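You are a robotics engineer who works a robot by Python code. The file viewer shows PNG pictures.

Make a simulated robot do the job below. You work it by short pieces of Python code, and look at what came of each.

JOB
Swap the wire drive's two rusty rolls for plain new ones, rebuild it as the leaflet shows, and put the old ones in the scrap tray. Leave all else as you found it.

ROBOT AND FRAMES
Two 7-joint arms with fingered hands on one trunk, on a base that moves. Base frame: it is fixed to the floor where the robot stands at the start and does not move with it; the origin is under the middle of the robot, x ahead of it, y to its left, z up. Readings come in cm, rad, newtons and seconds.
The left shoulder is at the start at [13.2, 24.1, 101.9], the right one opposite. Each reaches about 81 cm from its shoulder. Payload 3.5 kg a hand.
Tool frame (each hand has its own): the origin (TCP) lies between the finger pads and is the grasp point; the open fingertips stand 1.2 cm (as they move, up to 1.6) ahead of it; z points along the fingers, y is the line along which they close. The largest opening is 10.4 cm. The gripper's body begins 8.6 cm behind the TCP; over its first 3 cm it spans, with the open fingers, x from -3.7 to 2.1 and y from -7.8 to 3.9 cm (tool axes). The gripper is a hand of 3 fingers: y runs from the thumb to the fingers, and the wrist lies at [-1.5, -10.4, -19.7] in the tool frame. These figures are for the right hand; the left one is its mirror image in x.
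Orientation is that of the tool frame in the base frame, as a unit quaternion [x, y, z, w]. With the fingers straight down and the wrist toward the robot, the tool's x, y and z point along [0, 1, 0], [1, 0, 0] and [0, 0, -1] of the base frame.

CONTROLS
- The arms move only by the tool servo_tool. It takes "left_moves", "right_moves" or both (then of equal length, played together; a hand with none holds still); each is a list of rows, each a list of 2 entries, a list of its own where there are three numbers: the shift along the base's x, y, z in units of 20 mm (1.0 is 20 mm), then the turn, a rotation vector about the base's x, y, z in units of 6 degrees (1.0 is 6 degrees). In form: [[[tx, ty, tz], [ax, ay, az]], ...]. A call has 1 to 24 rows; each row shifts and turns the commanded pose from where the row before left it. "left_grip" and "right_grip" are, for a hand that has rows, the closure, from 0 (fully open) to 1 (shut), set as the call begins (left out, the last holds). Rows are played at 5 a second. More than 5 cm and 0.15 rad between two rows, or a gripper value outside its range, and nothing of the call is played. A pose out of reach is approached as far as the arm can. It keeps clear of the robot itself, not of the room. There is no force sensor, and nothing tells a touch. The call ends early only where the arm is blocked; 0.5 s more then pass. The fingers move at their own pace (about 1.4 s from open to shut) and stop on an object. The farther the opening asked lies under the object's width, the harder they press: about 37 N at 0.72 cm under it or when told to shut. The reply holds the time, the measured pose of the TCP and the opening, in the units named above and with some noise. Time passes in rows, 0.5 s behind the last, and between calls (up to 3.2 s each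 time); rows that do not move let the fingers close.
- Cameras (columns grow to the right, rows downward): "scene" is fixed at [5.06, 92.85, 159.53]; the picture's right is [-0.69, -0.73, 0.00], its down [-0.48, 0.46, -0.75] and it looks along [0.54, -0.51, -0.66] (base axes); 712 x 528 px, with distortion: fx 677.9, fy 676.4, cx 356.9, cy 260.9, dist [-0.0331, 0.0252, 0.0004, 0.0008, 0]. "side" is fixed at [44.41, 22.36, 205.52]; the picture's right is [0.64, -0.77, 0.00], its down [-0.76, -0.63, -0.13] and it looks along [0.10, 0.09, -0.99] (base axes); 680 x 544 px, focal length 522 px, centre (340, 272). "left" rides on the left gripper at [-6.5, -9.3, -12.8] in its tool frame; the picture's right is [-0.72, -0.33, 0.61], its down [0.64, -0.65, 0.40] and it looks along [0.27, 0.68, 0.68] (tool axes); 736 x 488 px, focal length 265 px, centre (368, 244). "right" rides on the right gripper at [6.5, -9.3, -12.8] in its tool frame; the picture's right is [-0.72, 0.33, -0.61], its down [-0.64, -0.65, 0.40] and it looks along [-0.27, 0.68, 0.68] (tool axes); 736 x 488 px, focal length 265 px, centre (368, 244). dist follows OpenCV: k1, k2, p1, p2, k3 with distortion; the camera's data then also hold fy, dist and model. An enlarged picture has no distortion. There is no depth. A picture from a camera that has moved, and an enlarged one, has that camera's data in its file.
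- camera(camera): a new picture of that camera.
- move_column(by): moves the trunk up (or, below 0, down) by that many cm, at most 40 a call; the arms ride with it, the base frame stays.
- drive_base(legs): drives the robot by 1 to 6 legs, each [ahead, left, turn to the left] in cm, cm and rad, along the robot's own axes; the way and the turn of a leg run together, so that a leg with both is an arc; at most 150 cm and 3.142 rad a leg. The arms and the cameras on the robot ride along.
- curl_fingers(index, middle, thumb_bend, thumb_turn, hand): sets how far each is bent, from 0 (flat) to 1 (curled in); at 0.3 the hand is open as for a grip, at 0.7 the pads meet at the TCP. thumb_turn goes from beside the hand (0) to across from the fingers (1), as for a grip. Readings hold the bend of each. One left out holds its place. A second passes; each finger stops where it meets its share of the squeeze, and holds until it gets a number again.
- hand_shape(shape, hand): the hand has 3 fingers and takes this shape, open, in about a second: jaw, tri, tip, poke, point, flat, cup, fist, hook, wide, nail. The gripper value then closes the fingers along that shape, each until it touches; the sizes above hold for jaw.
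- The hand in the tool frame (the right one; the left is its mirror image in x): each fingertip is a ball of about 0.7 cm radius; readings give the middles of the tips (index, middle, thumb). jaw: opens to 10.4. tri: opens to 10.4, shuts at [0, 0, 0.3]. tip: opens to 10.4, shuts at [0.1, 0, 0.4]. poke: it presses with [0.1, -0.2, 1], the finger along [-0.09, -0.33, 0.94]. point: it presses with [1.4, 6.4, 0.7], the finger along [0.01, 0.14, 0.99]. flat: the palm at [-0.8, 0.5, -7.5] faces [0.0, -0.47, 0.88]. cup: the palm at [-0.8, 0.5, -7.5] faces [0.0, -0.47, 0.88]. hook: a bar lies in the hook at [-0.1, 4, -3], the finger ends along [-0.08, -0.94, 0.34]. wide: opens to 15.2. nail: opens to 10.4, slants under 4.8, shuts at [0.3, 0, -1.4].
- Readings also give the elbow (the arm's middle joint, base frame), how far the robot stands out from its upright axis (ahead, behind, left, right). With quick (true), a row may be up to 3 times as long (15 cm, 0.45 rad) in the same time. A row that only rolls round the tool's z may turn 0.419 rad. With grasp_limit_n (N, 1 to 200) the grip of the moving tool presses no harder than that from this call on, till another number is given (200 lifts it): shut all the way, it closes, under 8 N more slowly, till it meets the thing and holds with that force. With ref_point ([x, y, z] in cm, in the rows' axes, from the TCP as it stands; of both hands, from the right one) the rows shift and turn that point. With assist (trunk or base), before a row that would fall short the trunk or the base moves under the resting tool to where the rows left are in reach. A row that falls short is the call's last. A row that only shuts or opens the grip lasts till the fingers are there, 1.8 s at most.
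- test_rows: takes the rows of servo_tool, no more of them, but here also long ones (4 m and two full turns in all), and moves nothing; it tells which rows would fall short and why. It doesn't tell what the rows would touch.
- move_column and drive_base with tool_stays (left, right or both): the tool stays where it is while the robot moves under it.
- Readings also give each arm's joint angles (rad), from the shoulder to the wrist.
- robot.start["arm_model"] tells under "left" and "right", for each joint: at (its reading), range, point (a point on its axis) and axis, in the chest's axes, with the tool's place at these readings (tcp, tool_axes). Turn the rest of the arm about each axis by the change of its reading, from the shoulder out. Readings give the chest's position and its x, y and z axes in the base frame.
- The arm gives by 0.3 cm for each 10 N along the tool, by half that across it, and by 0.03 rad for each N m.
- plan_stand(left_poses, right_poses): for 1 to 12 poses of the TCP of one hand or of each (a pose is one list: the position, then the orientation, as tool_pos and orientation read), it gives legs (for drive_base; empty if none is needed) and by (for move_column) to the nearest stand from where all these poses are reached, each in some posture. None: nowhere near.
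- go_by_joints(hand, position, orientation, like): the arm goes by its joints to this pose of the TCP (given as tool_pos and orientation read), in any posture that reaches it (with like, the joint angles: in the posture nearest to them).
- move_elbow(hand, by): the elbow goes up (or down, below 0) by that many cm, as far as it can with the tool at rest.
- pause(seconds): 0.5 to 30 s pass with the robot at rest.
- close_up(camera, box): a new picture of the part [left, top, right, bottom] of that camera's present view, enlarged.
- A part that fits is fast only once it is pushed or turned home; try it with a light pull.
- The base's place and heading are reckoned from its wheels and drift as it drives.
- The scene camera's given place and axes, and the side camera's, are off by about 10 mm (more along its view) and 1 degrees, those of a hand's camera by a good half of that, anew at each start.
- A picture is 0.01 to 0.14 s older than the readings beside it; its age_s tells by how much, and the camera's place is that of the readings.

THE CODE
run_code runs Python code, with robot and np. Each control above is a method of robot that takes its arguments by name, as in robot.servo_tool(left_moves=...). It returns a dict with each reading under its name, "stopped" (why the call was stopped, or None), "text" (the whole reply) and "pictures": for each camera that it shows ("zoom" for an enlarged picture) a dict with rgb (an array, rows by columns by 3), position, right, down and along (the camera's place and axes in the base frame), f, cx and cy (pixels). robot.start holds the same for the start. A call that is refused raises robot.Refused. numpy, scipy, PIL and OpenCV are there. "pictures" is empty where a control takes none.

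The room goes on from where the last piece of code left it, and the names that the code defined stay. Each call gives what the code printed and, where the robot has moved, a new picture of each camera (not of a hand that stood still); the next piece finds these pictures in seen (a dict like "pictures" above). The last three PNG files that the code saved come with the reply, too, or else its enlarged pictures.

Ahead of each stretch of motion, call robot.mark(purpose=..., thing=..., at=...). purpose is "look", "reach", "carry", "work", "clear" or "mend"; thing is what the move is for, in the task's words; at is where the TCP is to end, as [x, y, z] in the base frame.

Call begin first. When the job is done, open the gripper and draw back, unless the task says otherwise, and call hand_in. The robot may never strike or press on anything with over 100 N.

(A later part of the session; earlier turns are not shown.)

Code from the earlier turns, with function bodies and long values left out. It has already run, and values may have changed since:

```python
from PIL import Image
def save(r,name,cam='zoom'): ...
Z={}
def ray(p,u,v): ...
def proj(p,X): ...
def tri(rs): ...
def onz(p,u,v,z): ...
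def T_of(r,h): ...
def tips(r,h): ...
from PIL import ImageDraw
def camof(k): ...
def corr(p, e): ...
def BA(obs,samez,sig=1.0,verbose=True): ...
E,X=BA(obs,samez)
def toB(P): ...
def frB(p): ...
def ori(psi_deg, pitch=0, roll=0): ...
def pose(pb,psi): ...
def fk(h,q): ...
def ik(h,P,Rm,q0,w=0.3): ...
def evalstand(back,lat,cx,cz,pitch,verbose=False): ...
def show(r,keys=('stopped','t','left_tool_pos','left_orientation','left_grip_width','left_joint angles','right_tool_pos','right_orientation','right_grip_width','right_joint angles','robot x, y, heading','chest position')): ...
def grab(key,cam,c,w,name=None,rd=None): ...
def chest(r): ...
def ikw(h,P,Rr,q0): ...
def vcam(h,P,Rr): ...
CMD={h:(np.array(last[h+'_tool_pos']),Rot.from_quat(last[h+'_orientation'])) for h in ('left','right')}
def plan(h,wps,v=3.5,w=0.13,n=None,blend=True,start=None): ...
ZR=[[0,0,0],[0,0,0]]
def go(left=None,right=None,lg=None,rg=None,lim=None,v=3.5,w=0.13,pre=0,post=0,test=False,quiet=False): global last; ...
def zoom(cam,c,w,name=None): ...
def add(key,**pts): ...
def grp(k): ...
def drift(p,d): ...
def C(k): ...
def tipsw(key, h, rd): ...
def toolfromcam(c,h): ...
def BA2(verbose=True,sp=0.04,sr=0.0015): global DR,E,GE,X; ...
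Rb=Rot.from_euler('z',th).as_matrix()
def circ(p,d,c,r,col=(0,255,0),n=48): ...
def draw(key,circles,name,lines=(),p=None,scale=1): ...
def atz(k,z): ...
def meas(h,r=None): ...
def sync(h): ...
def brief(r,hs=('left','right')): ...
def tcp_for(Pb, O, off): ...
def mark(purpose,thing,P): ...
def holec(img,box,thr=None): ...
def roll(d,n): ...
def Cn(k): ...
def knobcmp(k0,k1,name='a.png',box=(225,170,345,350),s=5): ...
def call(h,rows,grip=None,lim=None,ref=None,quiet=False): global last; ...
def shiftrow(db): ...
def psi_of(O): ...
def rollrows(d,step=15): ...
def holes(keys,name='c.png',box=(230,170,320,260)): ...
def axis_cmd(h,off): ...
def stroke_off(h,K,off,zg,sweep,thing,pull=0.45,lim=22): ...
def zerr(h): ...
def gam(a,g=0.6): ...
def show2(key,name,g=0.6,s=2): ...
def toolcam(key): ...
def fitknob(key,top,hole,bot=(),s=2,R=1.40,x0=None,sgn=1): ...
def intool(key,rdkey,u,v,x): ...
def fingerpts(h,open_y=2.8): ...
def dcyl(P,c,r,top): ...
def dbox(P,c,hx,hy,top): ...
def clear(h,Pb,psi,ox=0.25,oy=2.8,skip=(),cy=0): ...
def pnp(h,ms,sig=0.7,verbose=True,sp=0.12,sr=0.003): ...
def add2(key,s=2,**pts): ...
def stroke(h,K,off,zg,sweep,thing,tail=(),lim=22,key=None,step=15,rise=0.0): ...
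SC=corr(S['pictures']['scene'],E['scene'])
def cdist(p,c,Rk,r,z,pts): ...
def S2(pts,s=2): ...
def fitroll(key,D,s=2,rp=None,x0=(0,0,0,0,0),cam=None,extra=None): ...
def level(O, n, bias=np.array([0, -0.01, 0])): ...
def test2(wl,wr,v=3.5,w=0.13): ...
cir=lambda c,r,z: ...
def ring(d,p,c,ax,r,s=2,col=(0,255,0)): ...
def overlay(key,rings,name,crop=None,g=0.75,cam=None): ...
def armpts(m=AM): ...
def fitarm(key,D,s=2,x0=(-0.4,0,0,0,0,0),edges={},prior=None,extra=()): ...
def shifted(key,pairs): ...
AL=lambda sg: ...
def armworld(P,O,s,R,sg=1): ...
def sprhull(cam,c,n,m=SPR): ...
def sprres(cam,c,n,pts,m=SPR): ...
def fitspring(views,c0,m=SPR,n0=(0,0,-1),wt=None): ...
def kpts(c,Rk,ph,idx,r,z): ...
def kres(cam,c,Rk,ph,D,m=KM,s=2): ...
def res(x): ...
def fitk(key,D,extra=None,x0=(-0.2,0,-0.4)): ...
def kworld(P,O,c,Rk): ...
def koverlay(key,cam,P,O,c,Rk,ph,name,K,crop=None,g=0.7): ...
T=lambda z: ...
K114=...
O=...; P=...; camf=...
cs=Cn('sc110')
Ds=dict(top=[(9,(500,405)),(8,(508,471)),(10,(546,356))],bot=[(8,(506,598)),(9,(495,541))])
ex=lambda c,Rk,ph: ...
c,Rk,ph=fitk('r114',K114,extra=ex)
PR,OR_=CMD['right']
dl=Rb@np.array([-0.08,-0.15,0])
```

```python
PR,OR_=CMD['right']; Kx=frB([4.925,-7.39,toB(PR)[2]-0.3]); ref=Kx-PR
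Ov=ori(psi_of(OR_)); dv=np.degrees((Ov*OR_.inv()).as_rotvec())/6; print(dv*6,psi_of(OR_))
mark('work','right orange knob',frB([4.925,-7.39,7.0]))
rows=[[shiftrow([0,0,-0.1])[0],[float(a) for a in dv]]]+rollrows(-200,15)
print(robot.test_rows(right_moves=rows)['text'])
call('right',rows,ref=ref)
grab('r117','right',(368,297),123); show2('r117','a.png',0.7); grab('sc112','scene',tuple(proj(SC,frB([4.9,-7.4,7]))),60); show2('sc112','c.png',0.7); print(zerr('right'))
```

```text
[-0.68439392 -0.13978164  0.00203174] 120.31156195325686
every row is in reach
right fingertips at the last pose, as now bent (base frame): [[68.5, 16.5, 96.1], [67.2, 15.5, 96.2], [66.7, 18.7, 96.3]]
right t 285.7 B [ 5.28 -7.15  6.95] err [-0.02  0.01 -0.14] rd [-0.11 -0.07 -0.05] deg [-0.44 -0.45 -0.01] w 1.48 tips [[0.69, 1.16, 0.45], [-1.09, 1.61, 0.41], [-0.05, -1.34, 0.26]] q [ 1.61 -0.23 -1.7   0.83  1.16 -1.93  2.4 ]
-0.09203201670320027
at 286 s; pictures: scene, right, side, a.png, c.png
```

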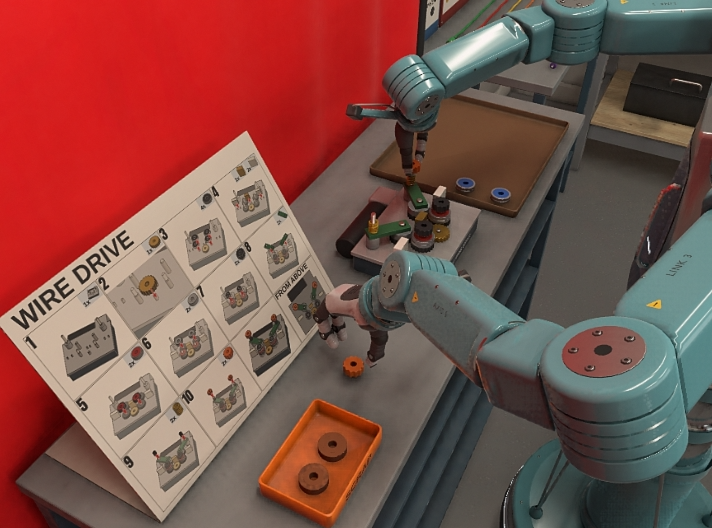

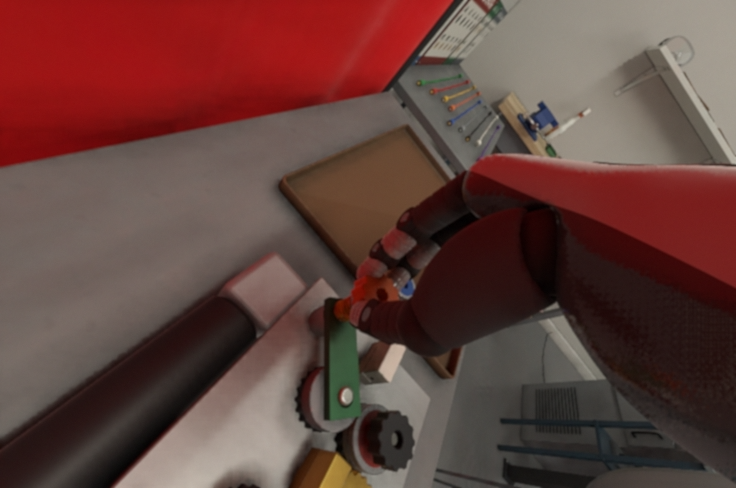

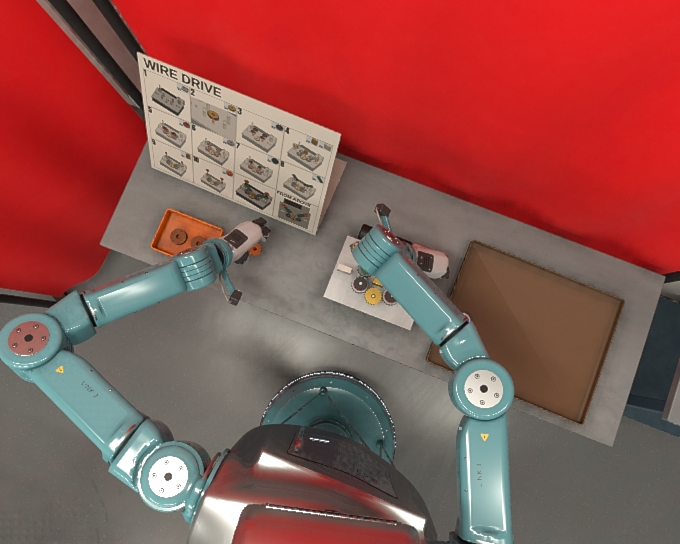

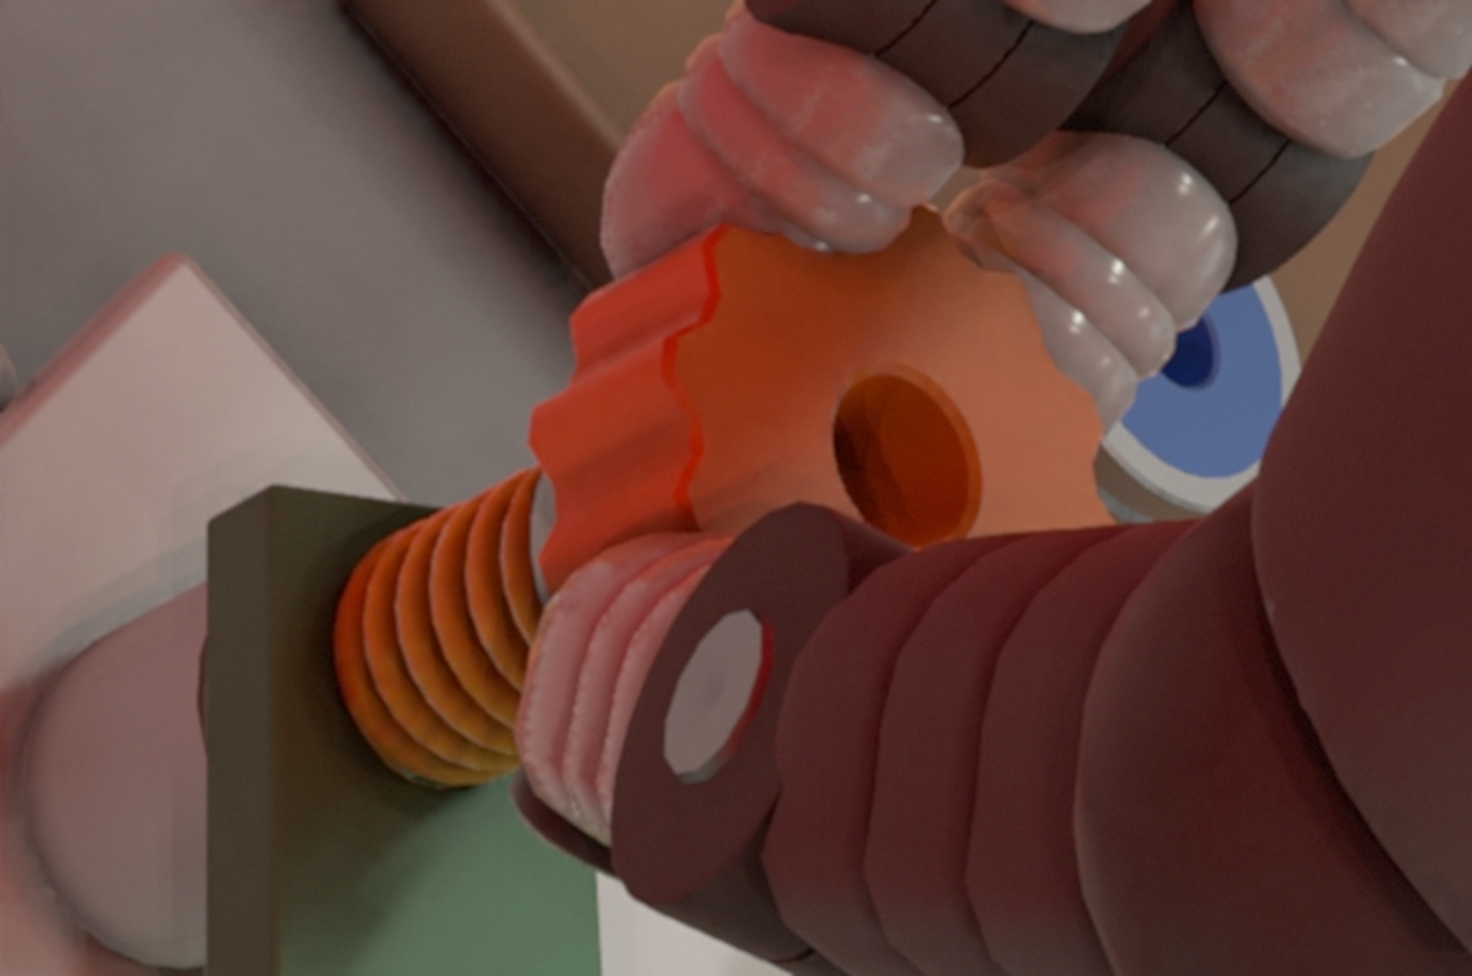

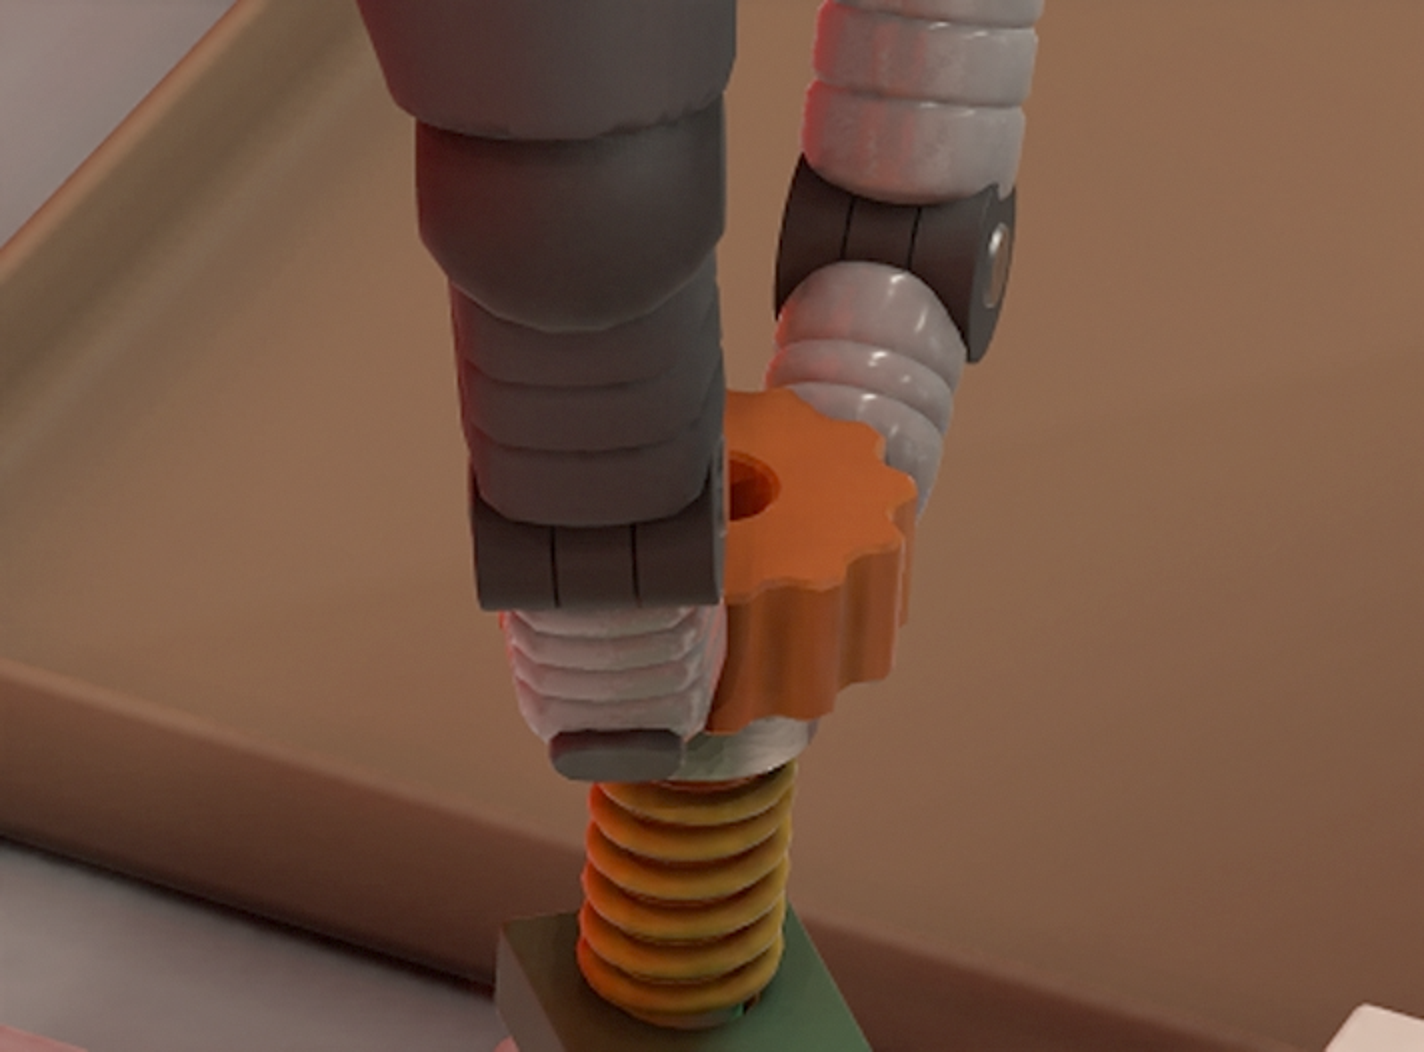

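```python
import cv2
def resamp(src,dst):
    a,b=Z[src],Z[dst]; H,W=b['rgb'].shape[:2]; u,v=np.meshgrid(np.arange(W*2),np.arange(H*2)); u=(u+.5)/2-.5; v=(v+.5)/2-.5
    d=np.array(b['along'])+((u-b['cx'])/b['f'])[...,None]*np.array(b['right'])+((v-b['cy'])/b.get('fy',b['f']))[...,None]*np.array(b['down'])
    z=d@np.array(a['along']); uu=a['cx']+a['f']*(d@np.array(a['right']))/z; vv=a['cy']+a.get('fy',a['f'])*(d@np.array(a['down']))/z
    return cv2.remap(a['rgb'],uu.astype(np.float32),vv.astype(np.float32),cv2.INTER_CUBIC)
def cmp(keys,dst,box,name='a.png',g=0.7):
    ims=[gam(resamp(k,dst),g)[box[1]:box[3],box[0]:box[2]] for k in keys]; im=Image.fromarray(np.hstack(ims)); d=ImageDraw.Draw(im)
    for y in range((box[1]//50+1)*50,box[3],50):
        for i in range(len(keys)): x0=i*(box[2]-box[0]); d.line([(x0,y-box[1]),(x0+12,y-box[1])],fill=(0,255,0)); d.text((x0+14,y-box[1]-5),str(y),fill=(0,255,0))
    im.save(name)
for k in ['sc1','sc5','sc31','sc60','sc60_','sc2','sc3','sc4']: print(k,round(Z[k]['f']),proj(Z[k],X['SB']).round(),proj(Z[k],X['SA']).round())
cmp(['sc60','sc5','sc112'],'sc112',(470,350,960,1050))
```

```text
sc1 4028 [458. -58.] [221. 216.]
sc5 8011 [ 890. -494.] [418.  50.]
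sc31 4032 [595. -58.] [358. 215.]
sc60 4024 [434. 151.] [197. 424.]
sc60_ 4024 [434. 151.] [197. 424.]
sc2 3668 [112. 352.] [-104.  601.]
sc3 2662 [415.  12.] [258. 193.]
sc4 2376 [ 726. -755.] [ 586. -593.]
at 286 s; pictures: a.png
```

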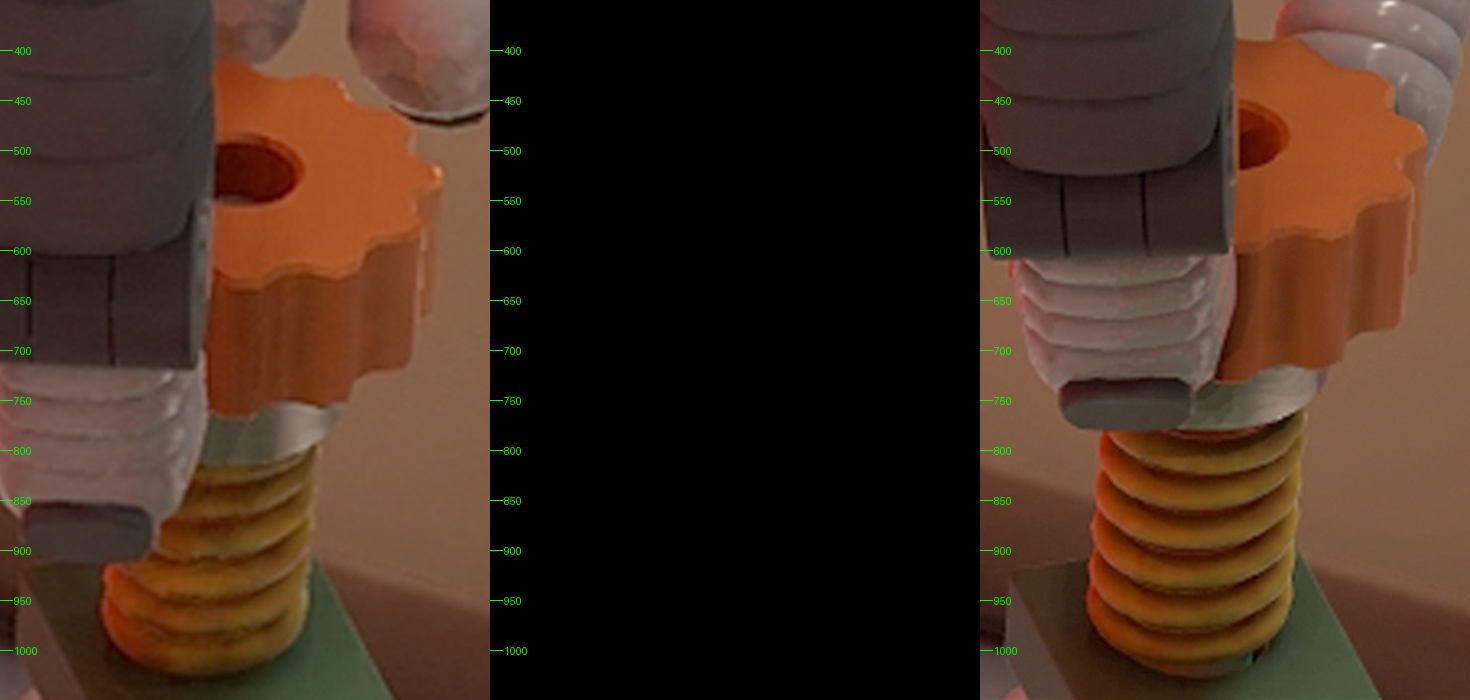

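```python
KB_=(4.95,-7.40); offKR=np.array([-0.25,0.03,0])
r=stroke('right',KB_,offKR,6.95,-200,'right orange knob',lim=20,key='r118')
grab('r119','right',(368,297),123); grab('sc113','scene',tuple(proj(SC,frB([4.9,-7.4,7]))),60); print(zerr('right'))
cmp(['sc60','sc112','sc113'],'sc112',(470,350,960,1050),'c.png'); show2('r118','a.png',0.7); show2('r119','b.png',0.7)
```

```text
right t 294.3 B [ 5.15 -7.26  6.79] err [-0.04  0.06 -0.16] rd [ 0.02  0.   -0.26] deg [-0.36 -0.08 -0.69] w 1.68 tips [[0.75, 1.46, 0.42], [-1.15, 1.77, 0.41], [0.05, -1.73, 0.34]] q [ 1.57 -0.23 -1.67  0.81  1.12 -1.95  2.4 ]
-0.21054756311924905
at 294 s; pictures: scene, side, c.png, a.png, b.png
```

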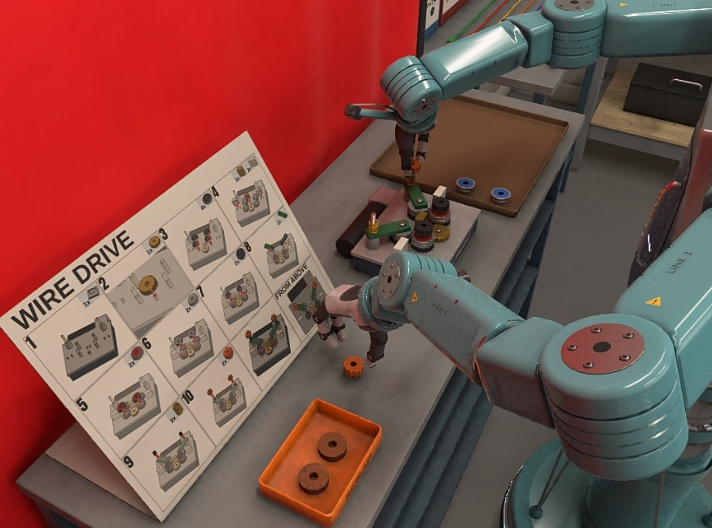

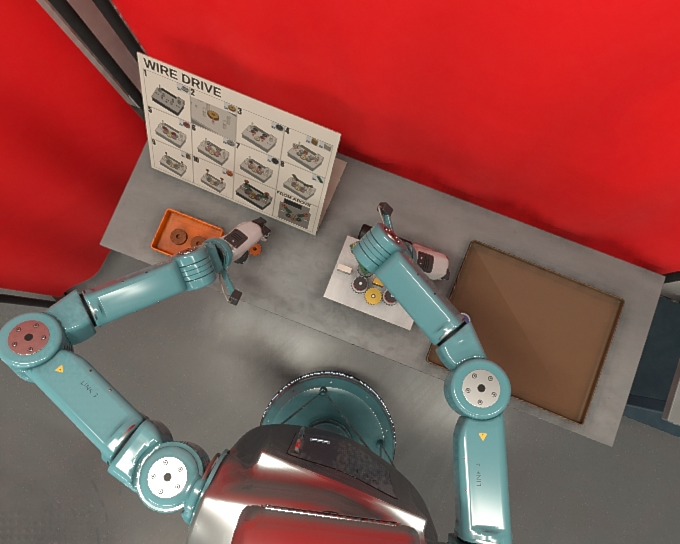

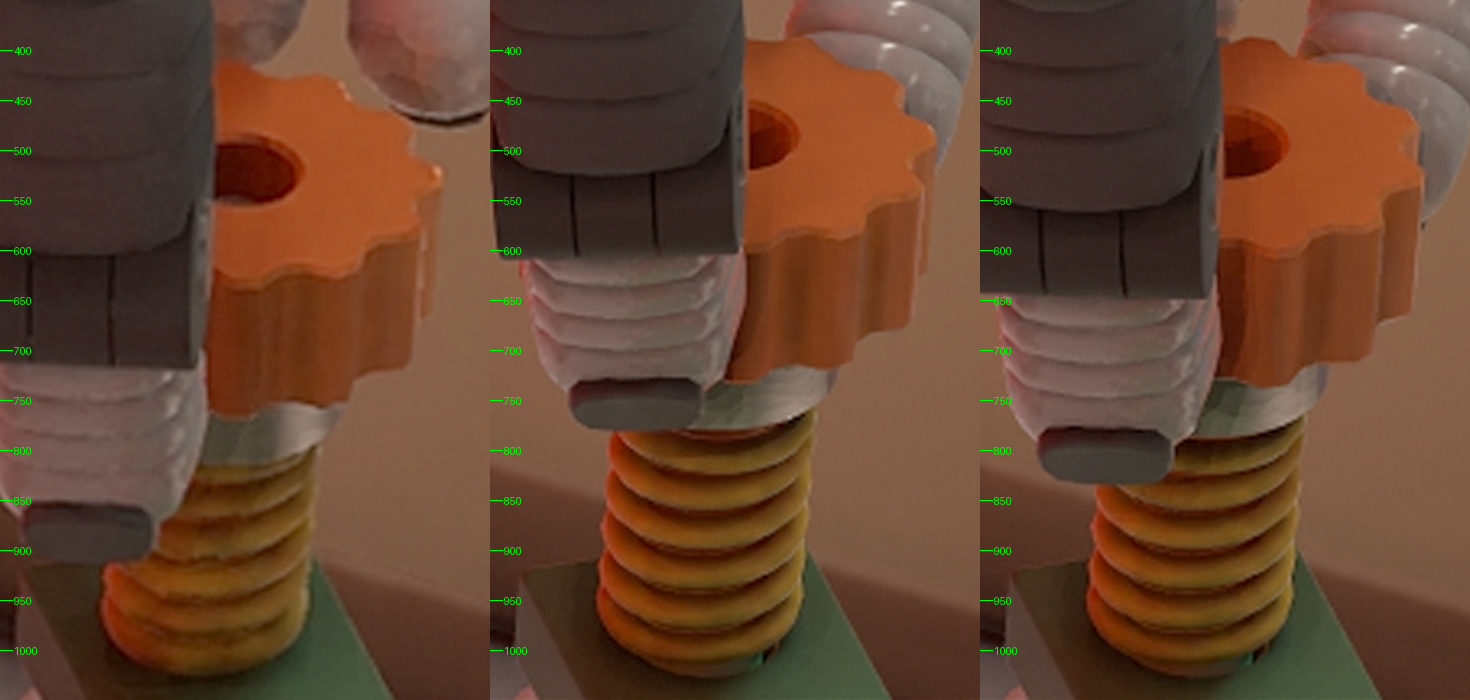

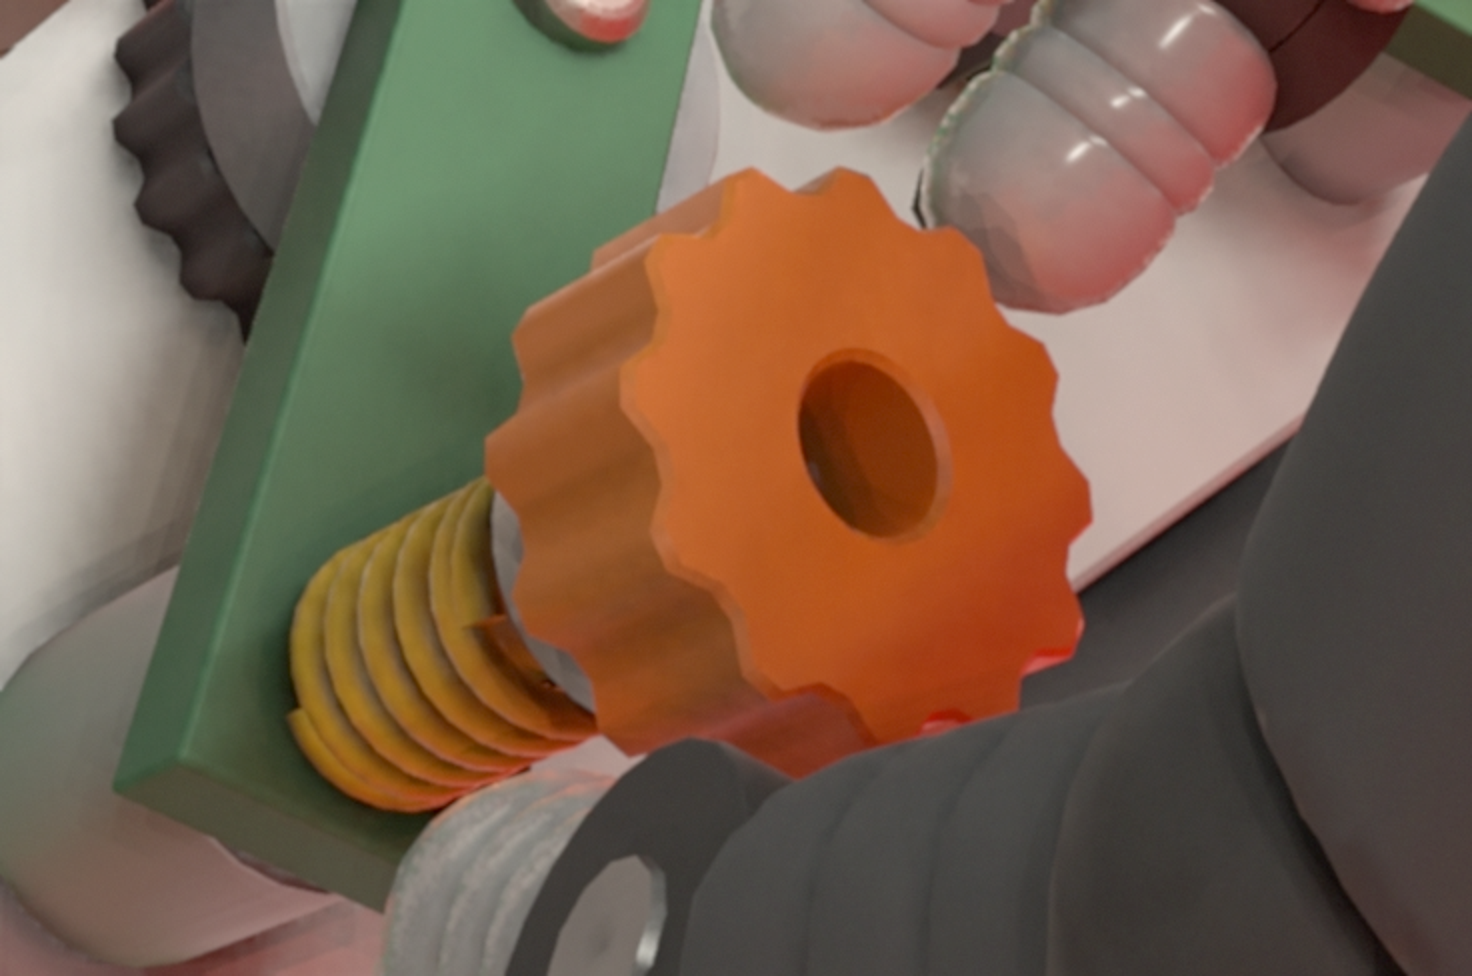

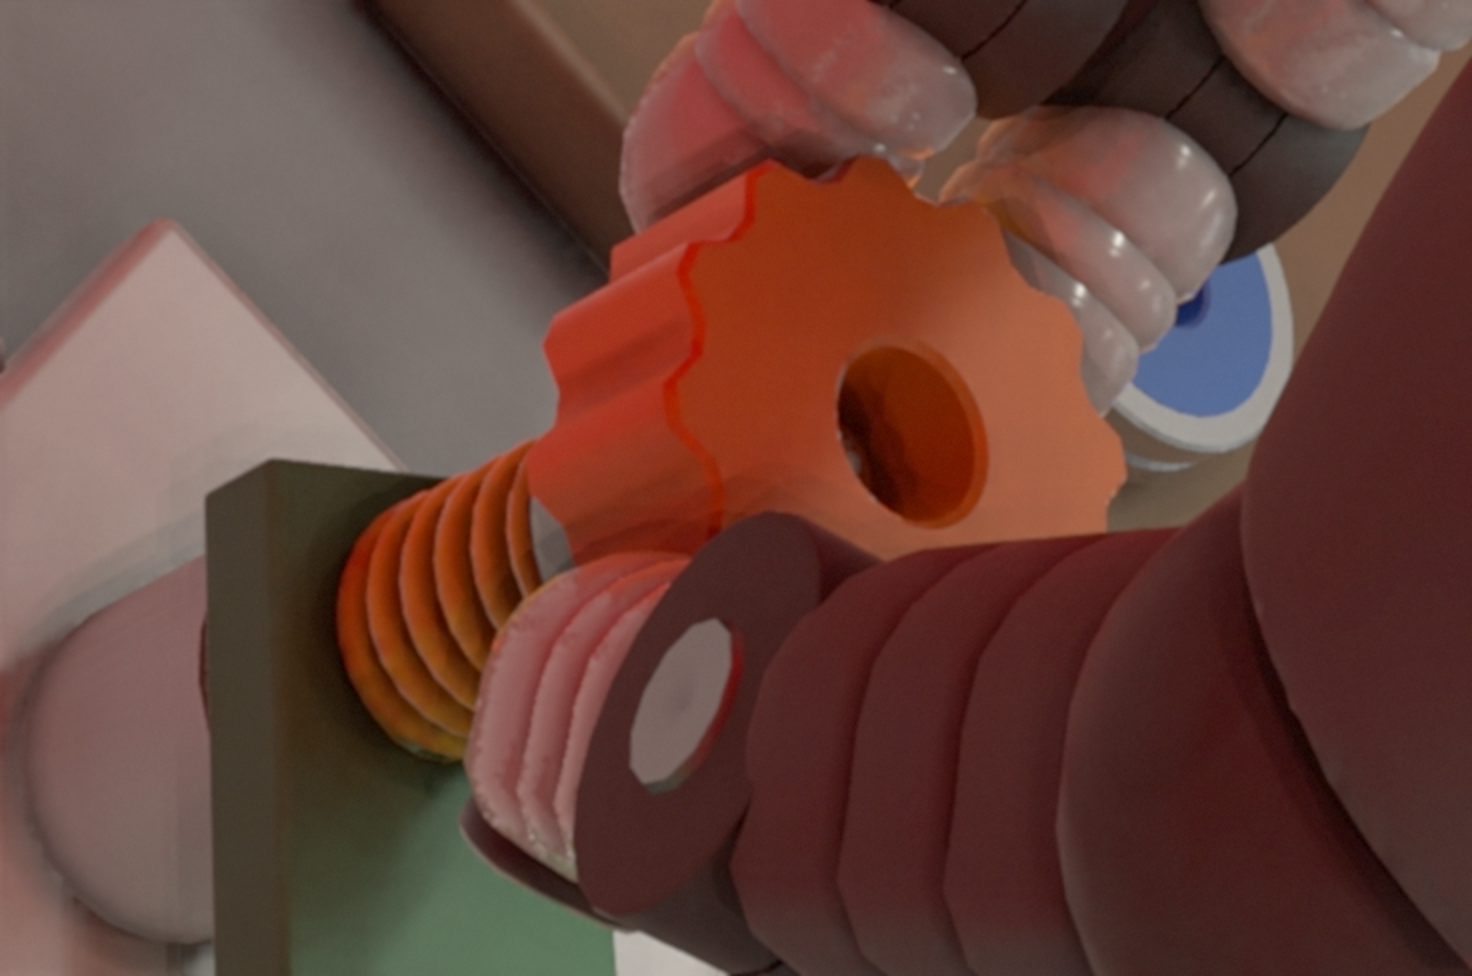

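```python
for i,zg in enumerate((6.93,6.86)):
    r=stroke('right',KB_,offKR,zg,-200,'right orange knob',lim=20,key='r12%d'%i)
    grab('sc11%d'%(4+i),'scene',tuple(proj(SC,frB([4.9,-7.4,7]))),60); grab('r13%d'%i,'right',(368,297),123)
    if r['stopped']: break
cmp(['sc60','sc114','sc115'],'sc112',(470,350,960,1050),'c.png'); knobcmp('r121','r131','a.png',box=(220,60,580,400),s=2)
```

```text
right t 303.4 B [ 5.11 -7.18  6.66] err [-0.08  0.14 -0.27] rd [-0.12  0.13 -0.05] deg [ 0.03 -0.43 -0.18] w 1.96 tips [[0.54, 1.69, 0.3], [-1.1, 1.57, 0.41], [-0.12, -1.75, 0.25]] q [ 1.58 -0.22 -1.68  0.84  1.13 -1.94  2.4 ]
right t 312.3 B [ 5.12 -7.3   6.67] err [-0.07  0.03 -0.19] rd [-0.12  0.01 -0.22] deg [-0.41 -0.39 -0.28] w 1.89 tips [[0.7, 1.51, 0.23], [-1.14, 1.69, 0.35], [0.01, -1.64, 0.26]] q [ 1.57 -0.23 -1.66  0.82  1.09 -1.95  2.4 ]
at 312 s; pictures: scene, side, c.png, a.png
```

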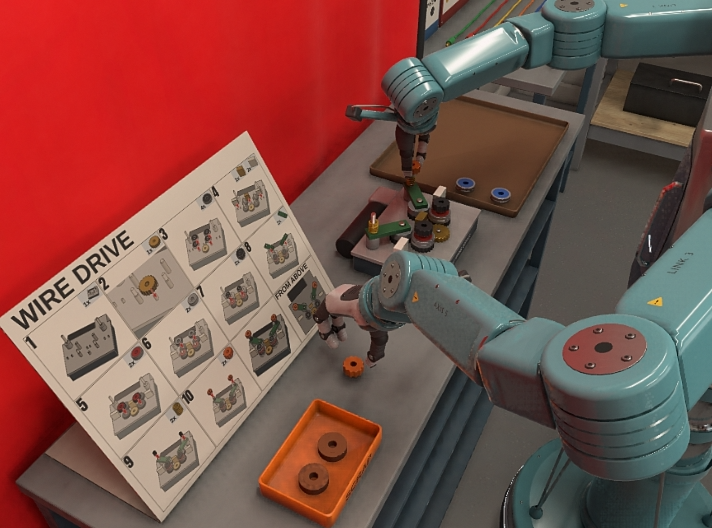

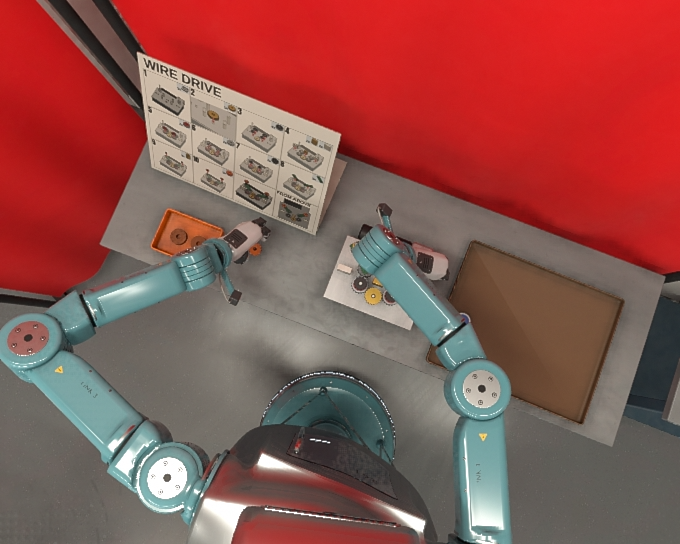

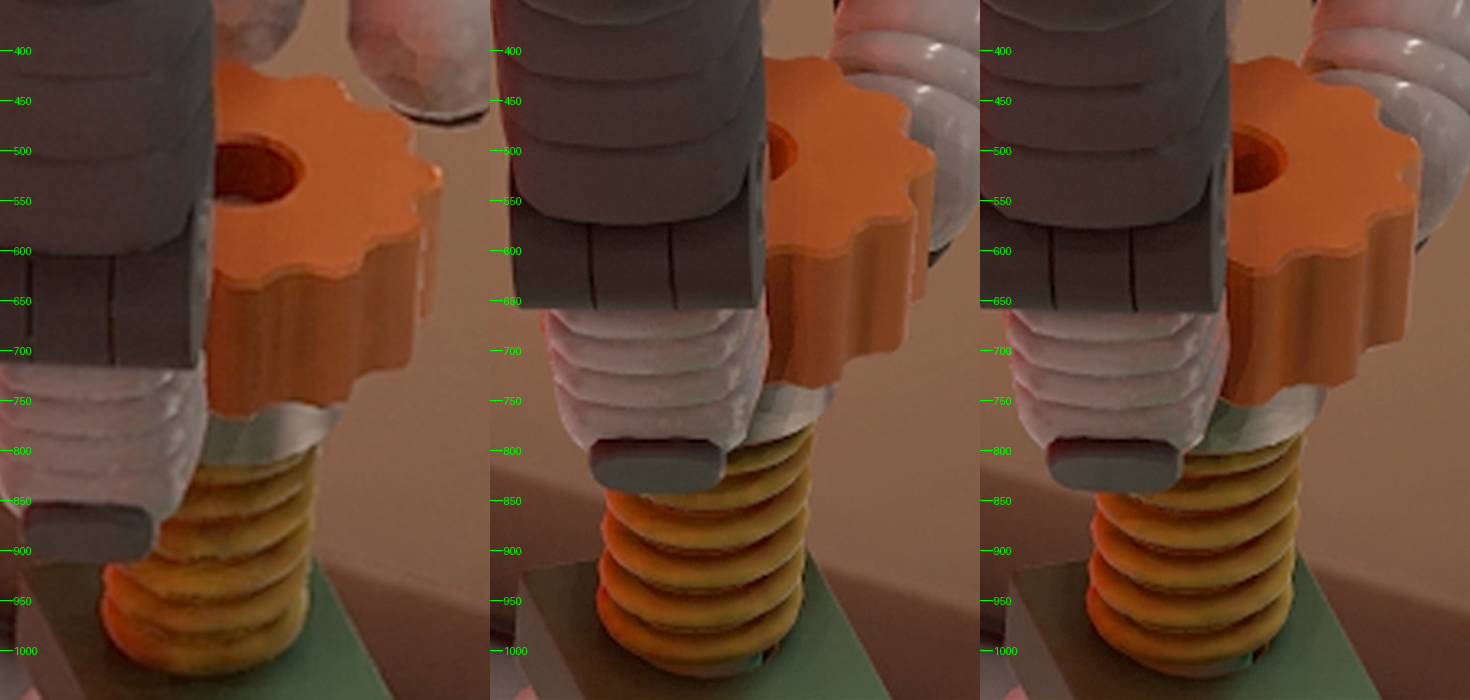

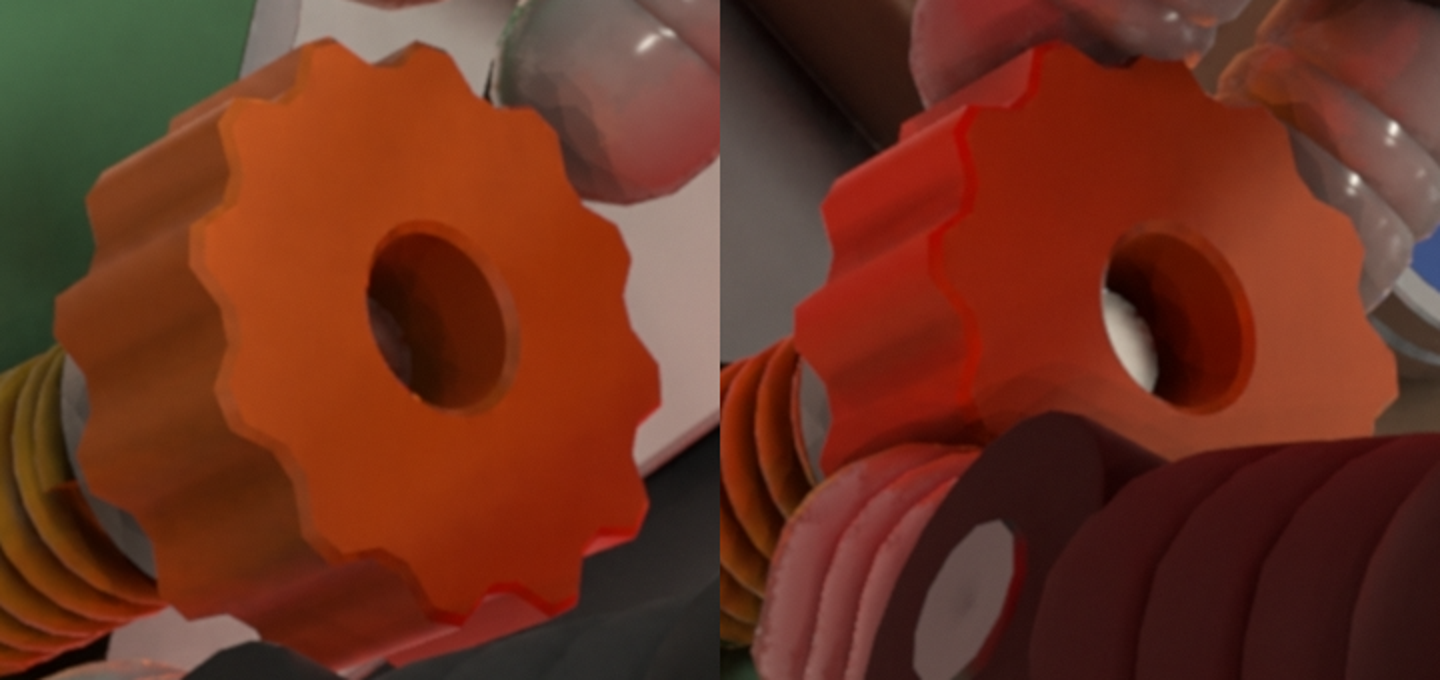

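```python
r=stroke('right',KB_,offKR,6.80,-200,'right orange knob',lim=18,key='r122')
grab('sc116','scene',tuple(proj(SC,frB([4.9,-7.4,7]))),60); grab('r132','right',(368,297),123)
cmp(['sc60','sc115','sc116'],'sc112',(470,350,960,1050),'c.png'); knobcmp('r122','r132','a.png',box=(220,60,580,400),s=2)
```

```text
right t 321.2 B [ 5.2  -7.32  6.57] err [ 0.01  0.01 -0.23] rd [-0.04 -0.08 -0.14] deg [-0.47 -0.43 -0.28] w 1.91 tips [[0.62, 1.53, 0.27], [-1.15, 1.49, 0.45], [0.05, -1.74, 0.24]] q [ 1.58 -0.22 -1.68  0.83  1.12 -1.94  2.4 ]
at 321 s; pictures: scene, side, c.png, a.png
```

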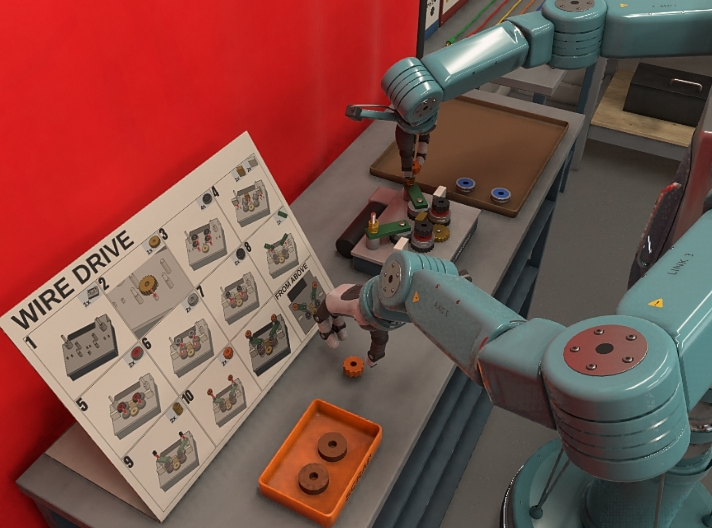

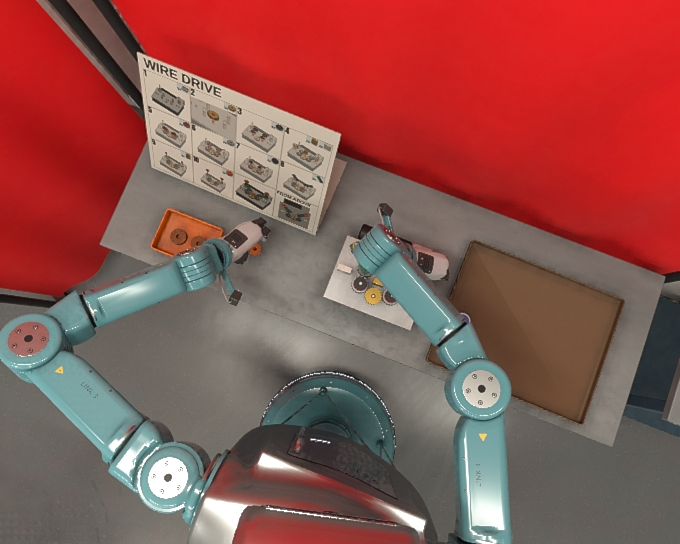

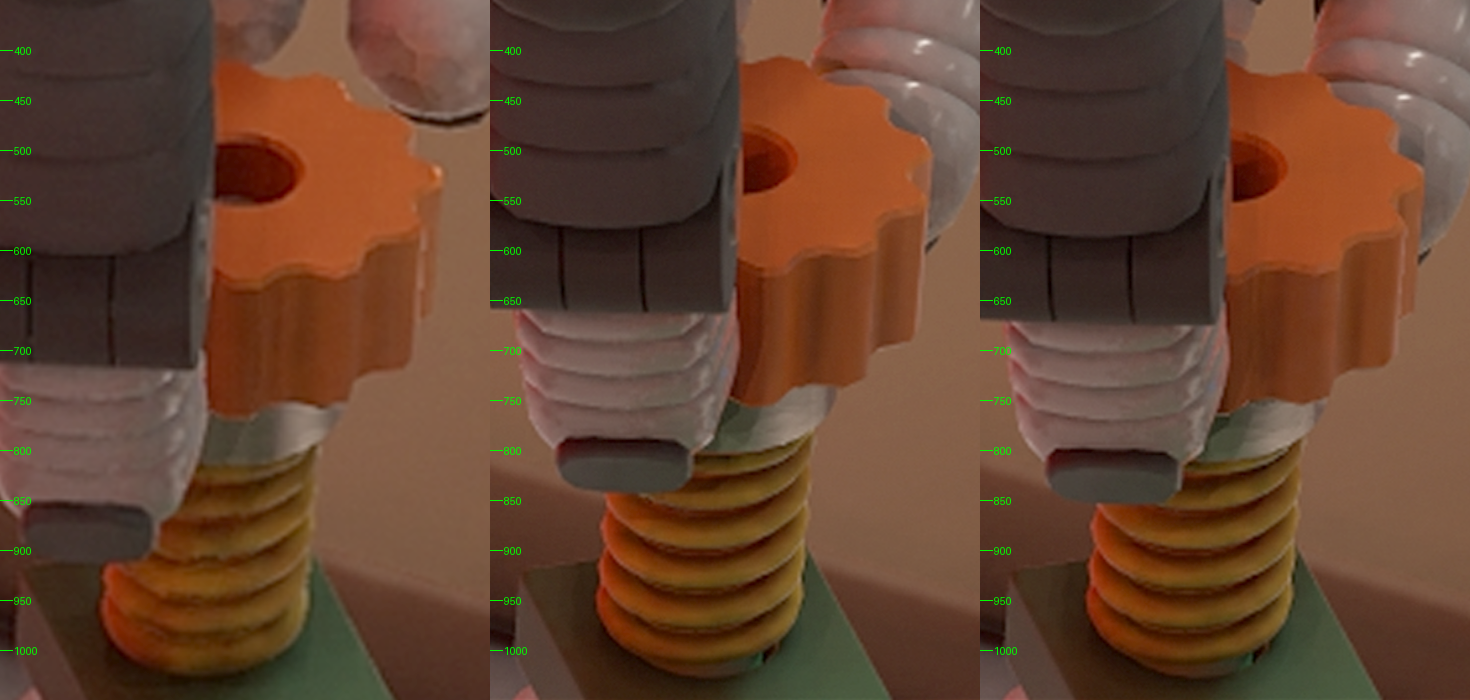

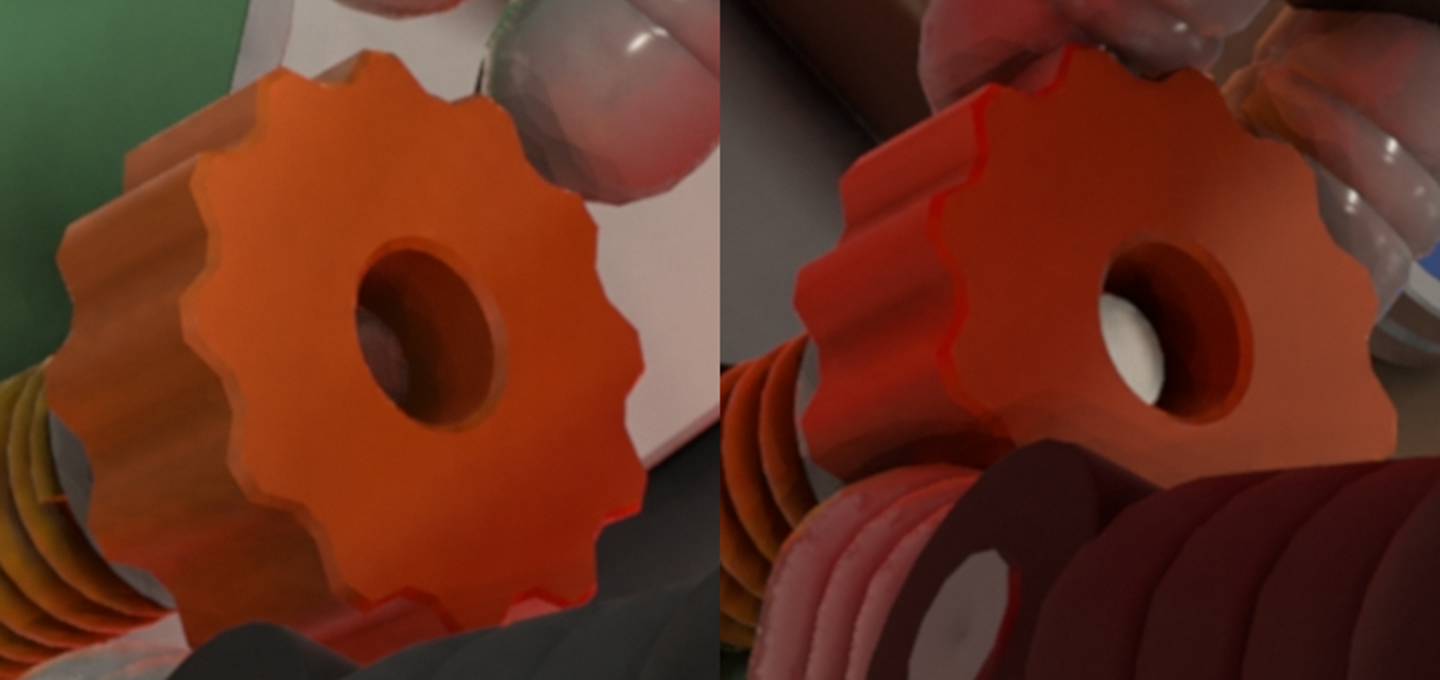

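```python
def regrip(h,K,off,zg,back,thing,key=None):
    a=axis_cmd(h,off); ref=CMD[h][1].apply(off)
    mark('reach',thing,frB([K[0],K[1],zg]))
    r=call(h,[ZR,shiftrow([K[0]-a[0],K[1]-a[1],zg-a[2]])]+rollrows(back,17.5),grip=0.61,ref=ref,quiet=True)
    if key: grab(key,h,(368,297),123)
    return r
def turn(h,K,off,deg,thing,lim=None,close=False,step=15):
    ref=CMD[h][1].apply(off); mark('work',thing,frB([K[0],K[1],toB(CMD[h][0])[2]]))
    return call(h,([ZR,ZR] if close else [])+rollrows(deg,step),grip=1.0 if close else None,lim=lim,ref=ref)
regrip('right',KB_,offKR,6.76,180,'right orange knob','r123')
turn('right',KB_,offKR,-105,'right orange knob',lim=16,close=True)
grab('sc117','scene',tuple(proj(SC,frB([4.9,-7.4,7]))),60); grab('r133','right',(368,297),123)
cmp(['sc60','sc116','sc117'],'sc112',(470,350,960,1050),'c.png'); knobcmp('r123','r133','a.png',box=(220,60,580,400),s=2)
```

```text
right t 328.4 B [ 4.89 -7.17  6.62] err [-0.05 -0.02 -0.14] rd [ 0.04  0.02 -0.08] deg [ 0.21 -0.48  0.01] w 1.85 tips [[0.76, 1.45, 0.38], [-1.17, 1.59, 0.34], [-0.12, -1.82, 0.34]] q [ 1.73  0.24 -1.85  1.66  0.91 -1.3   1.68]
at 328 s; pictures: scene, right, side, c.png, a.png
```

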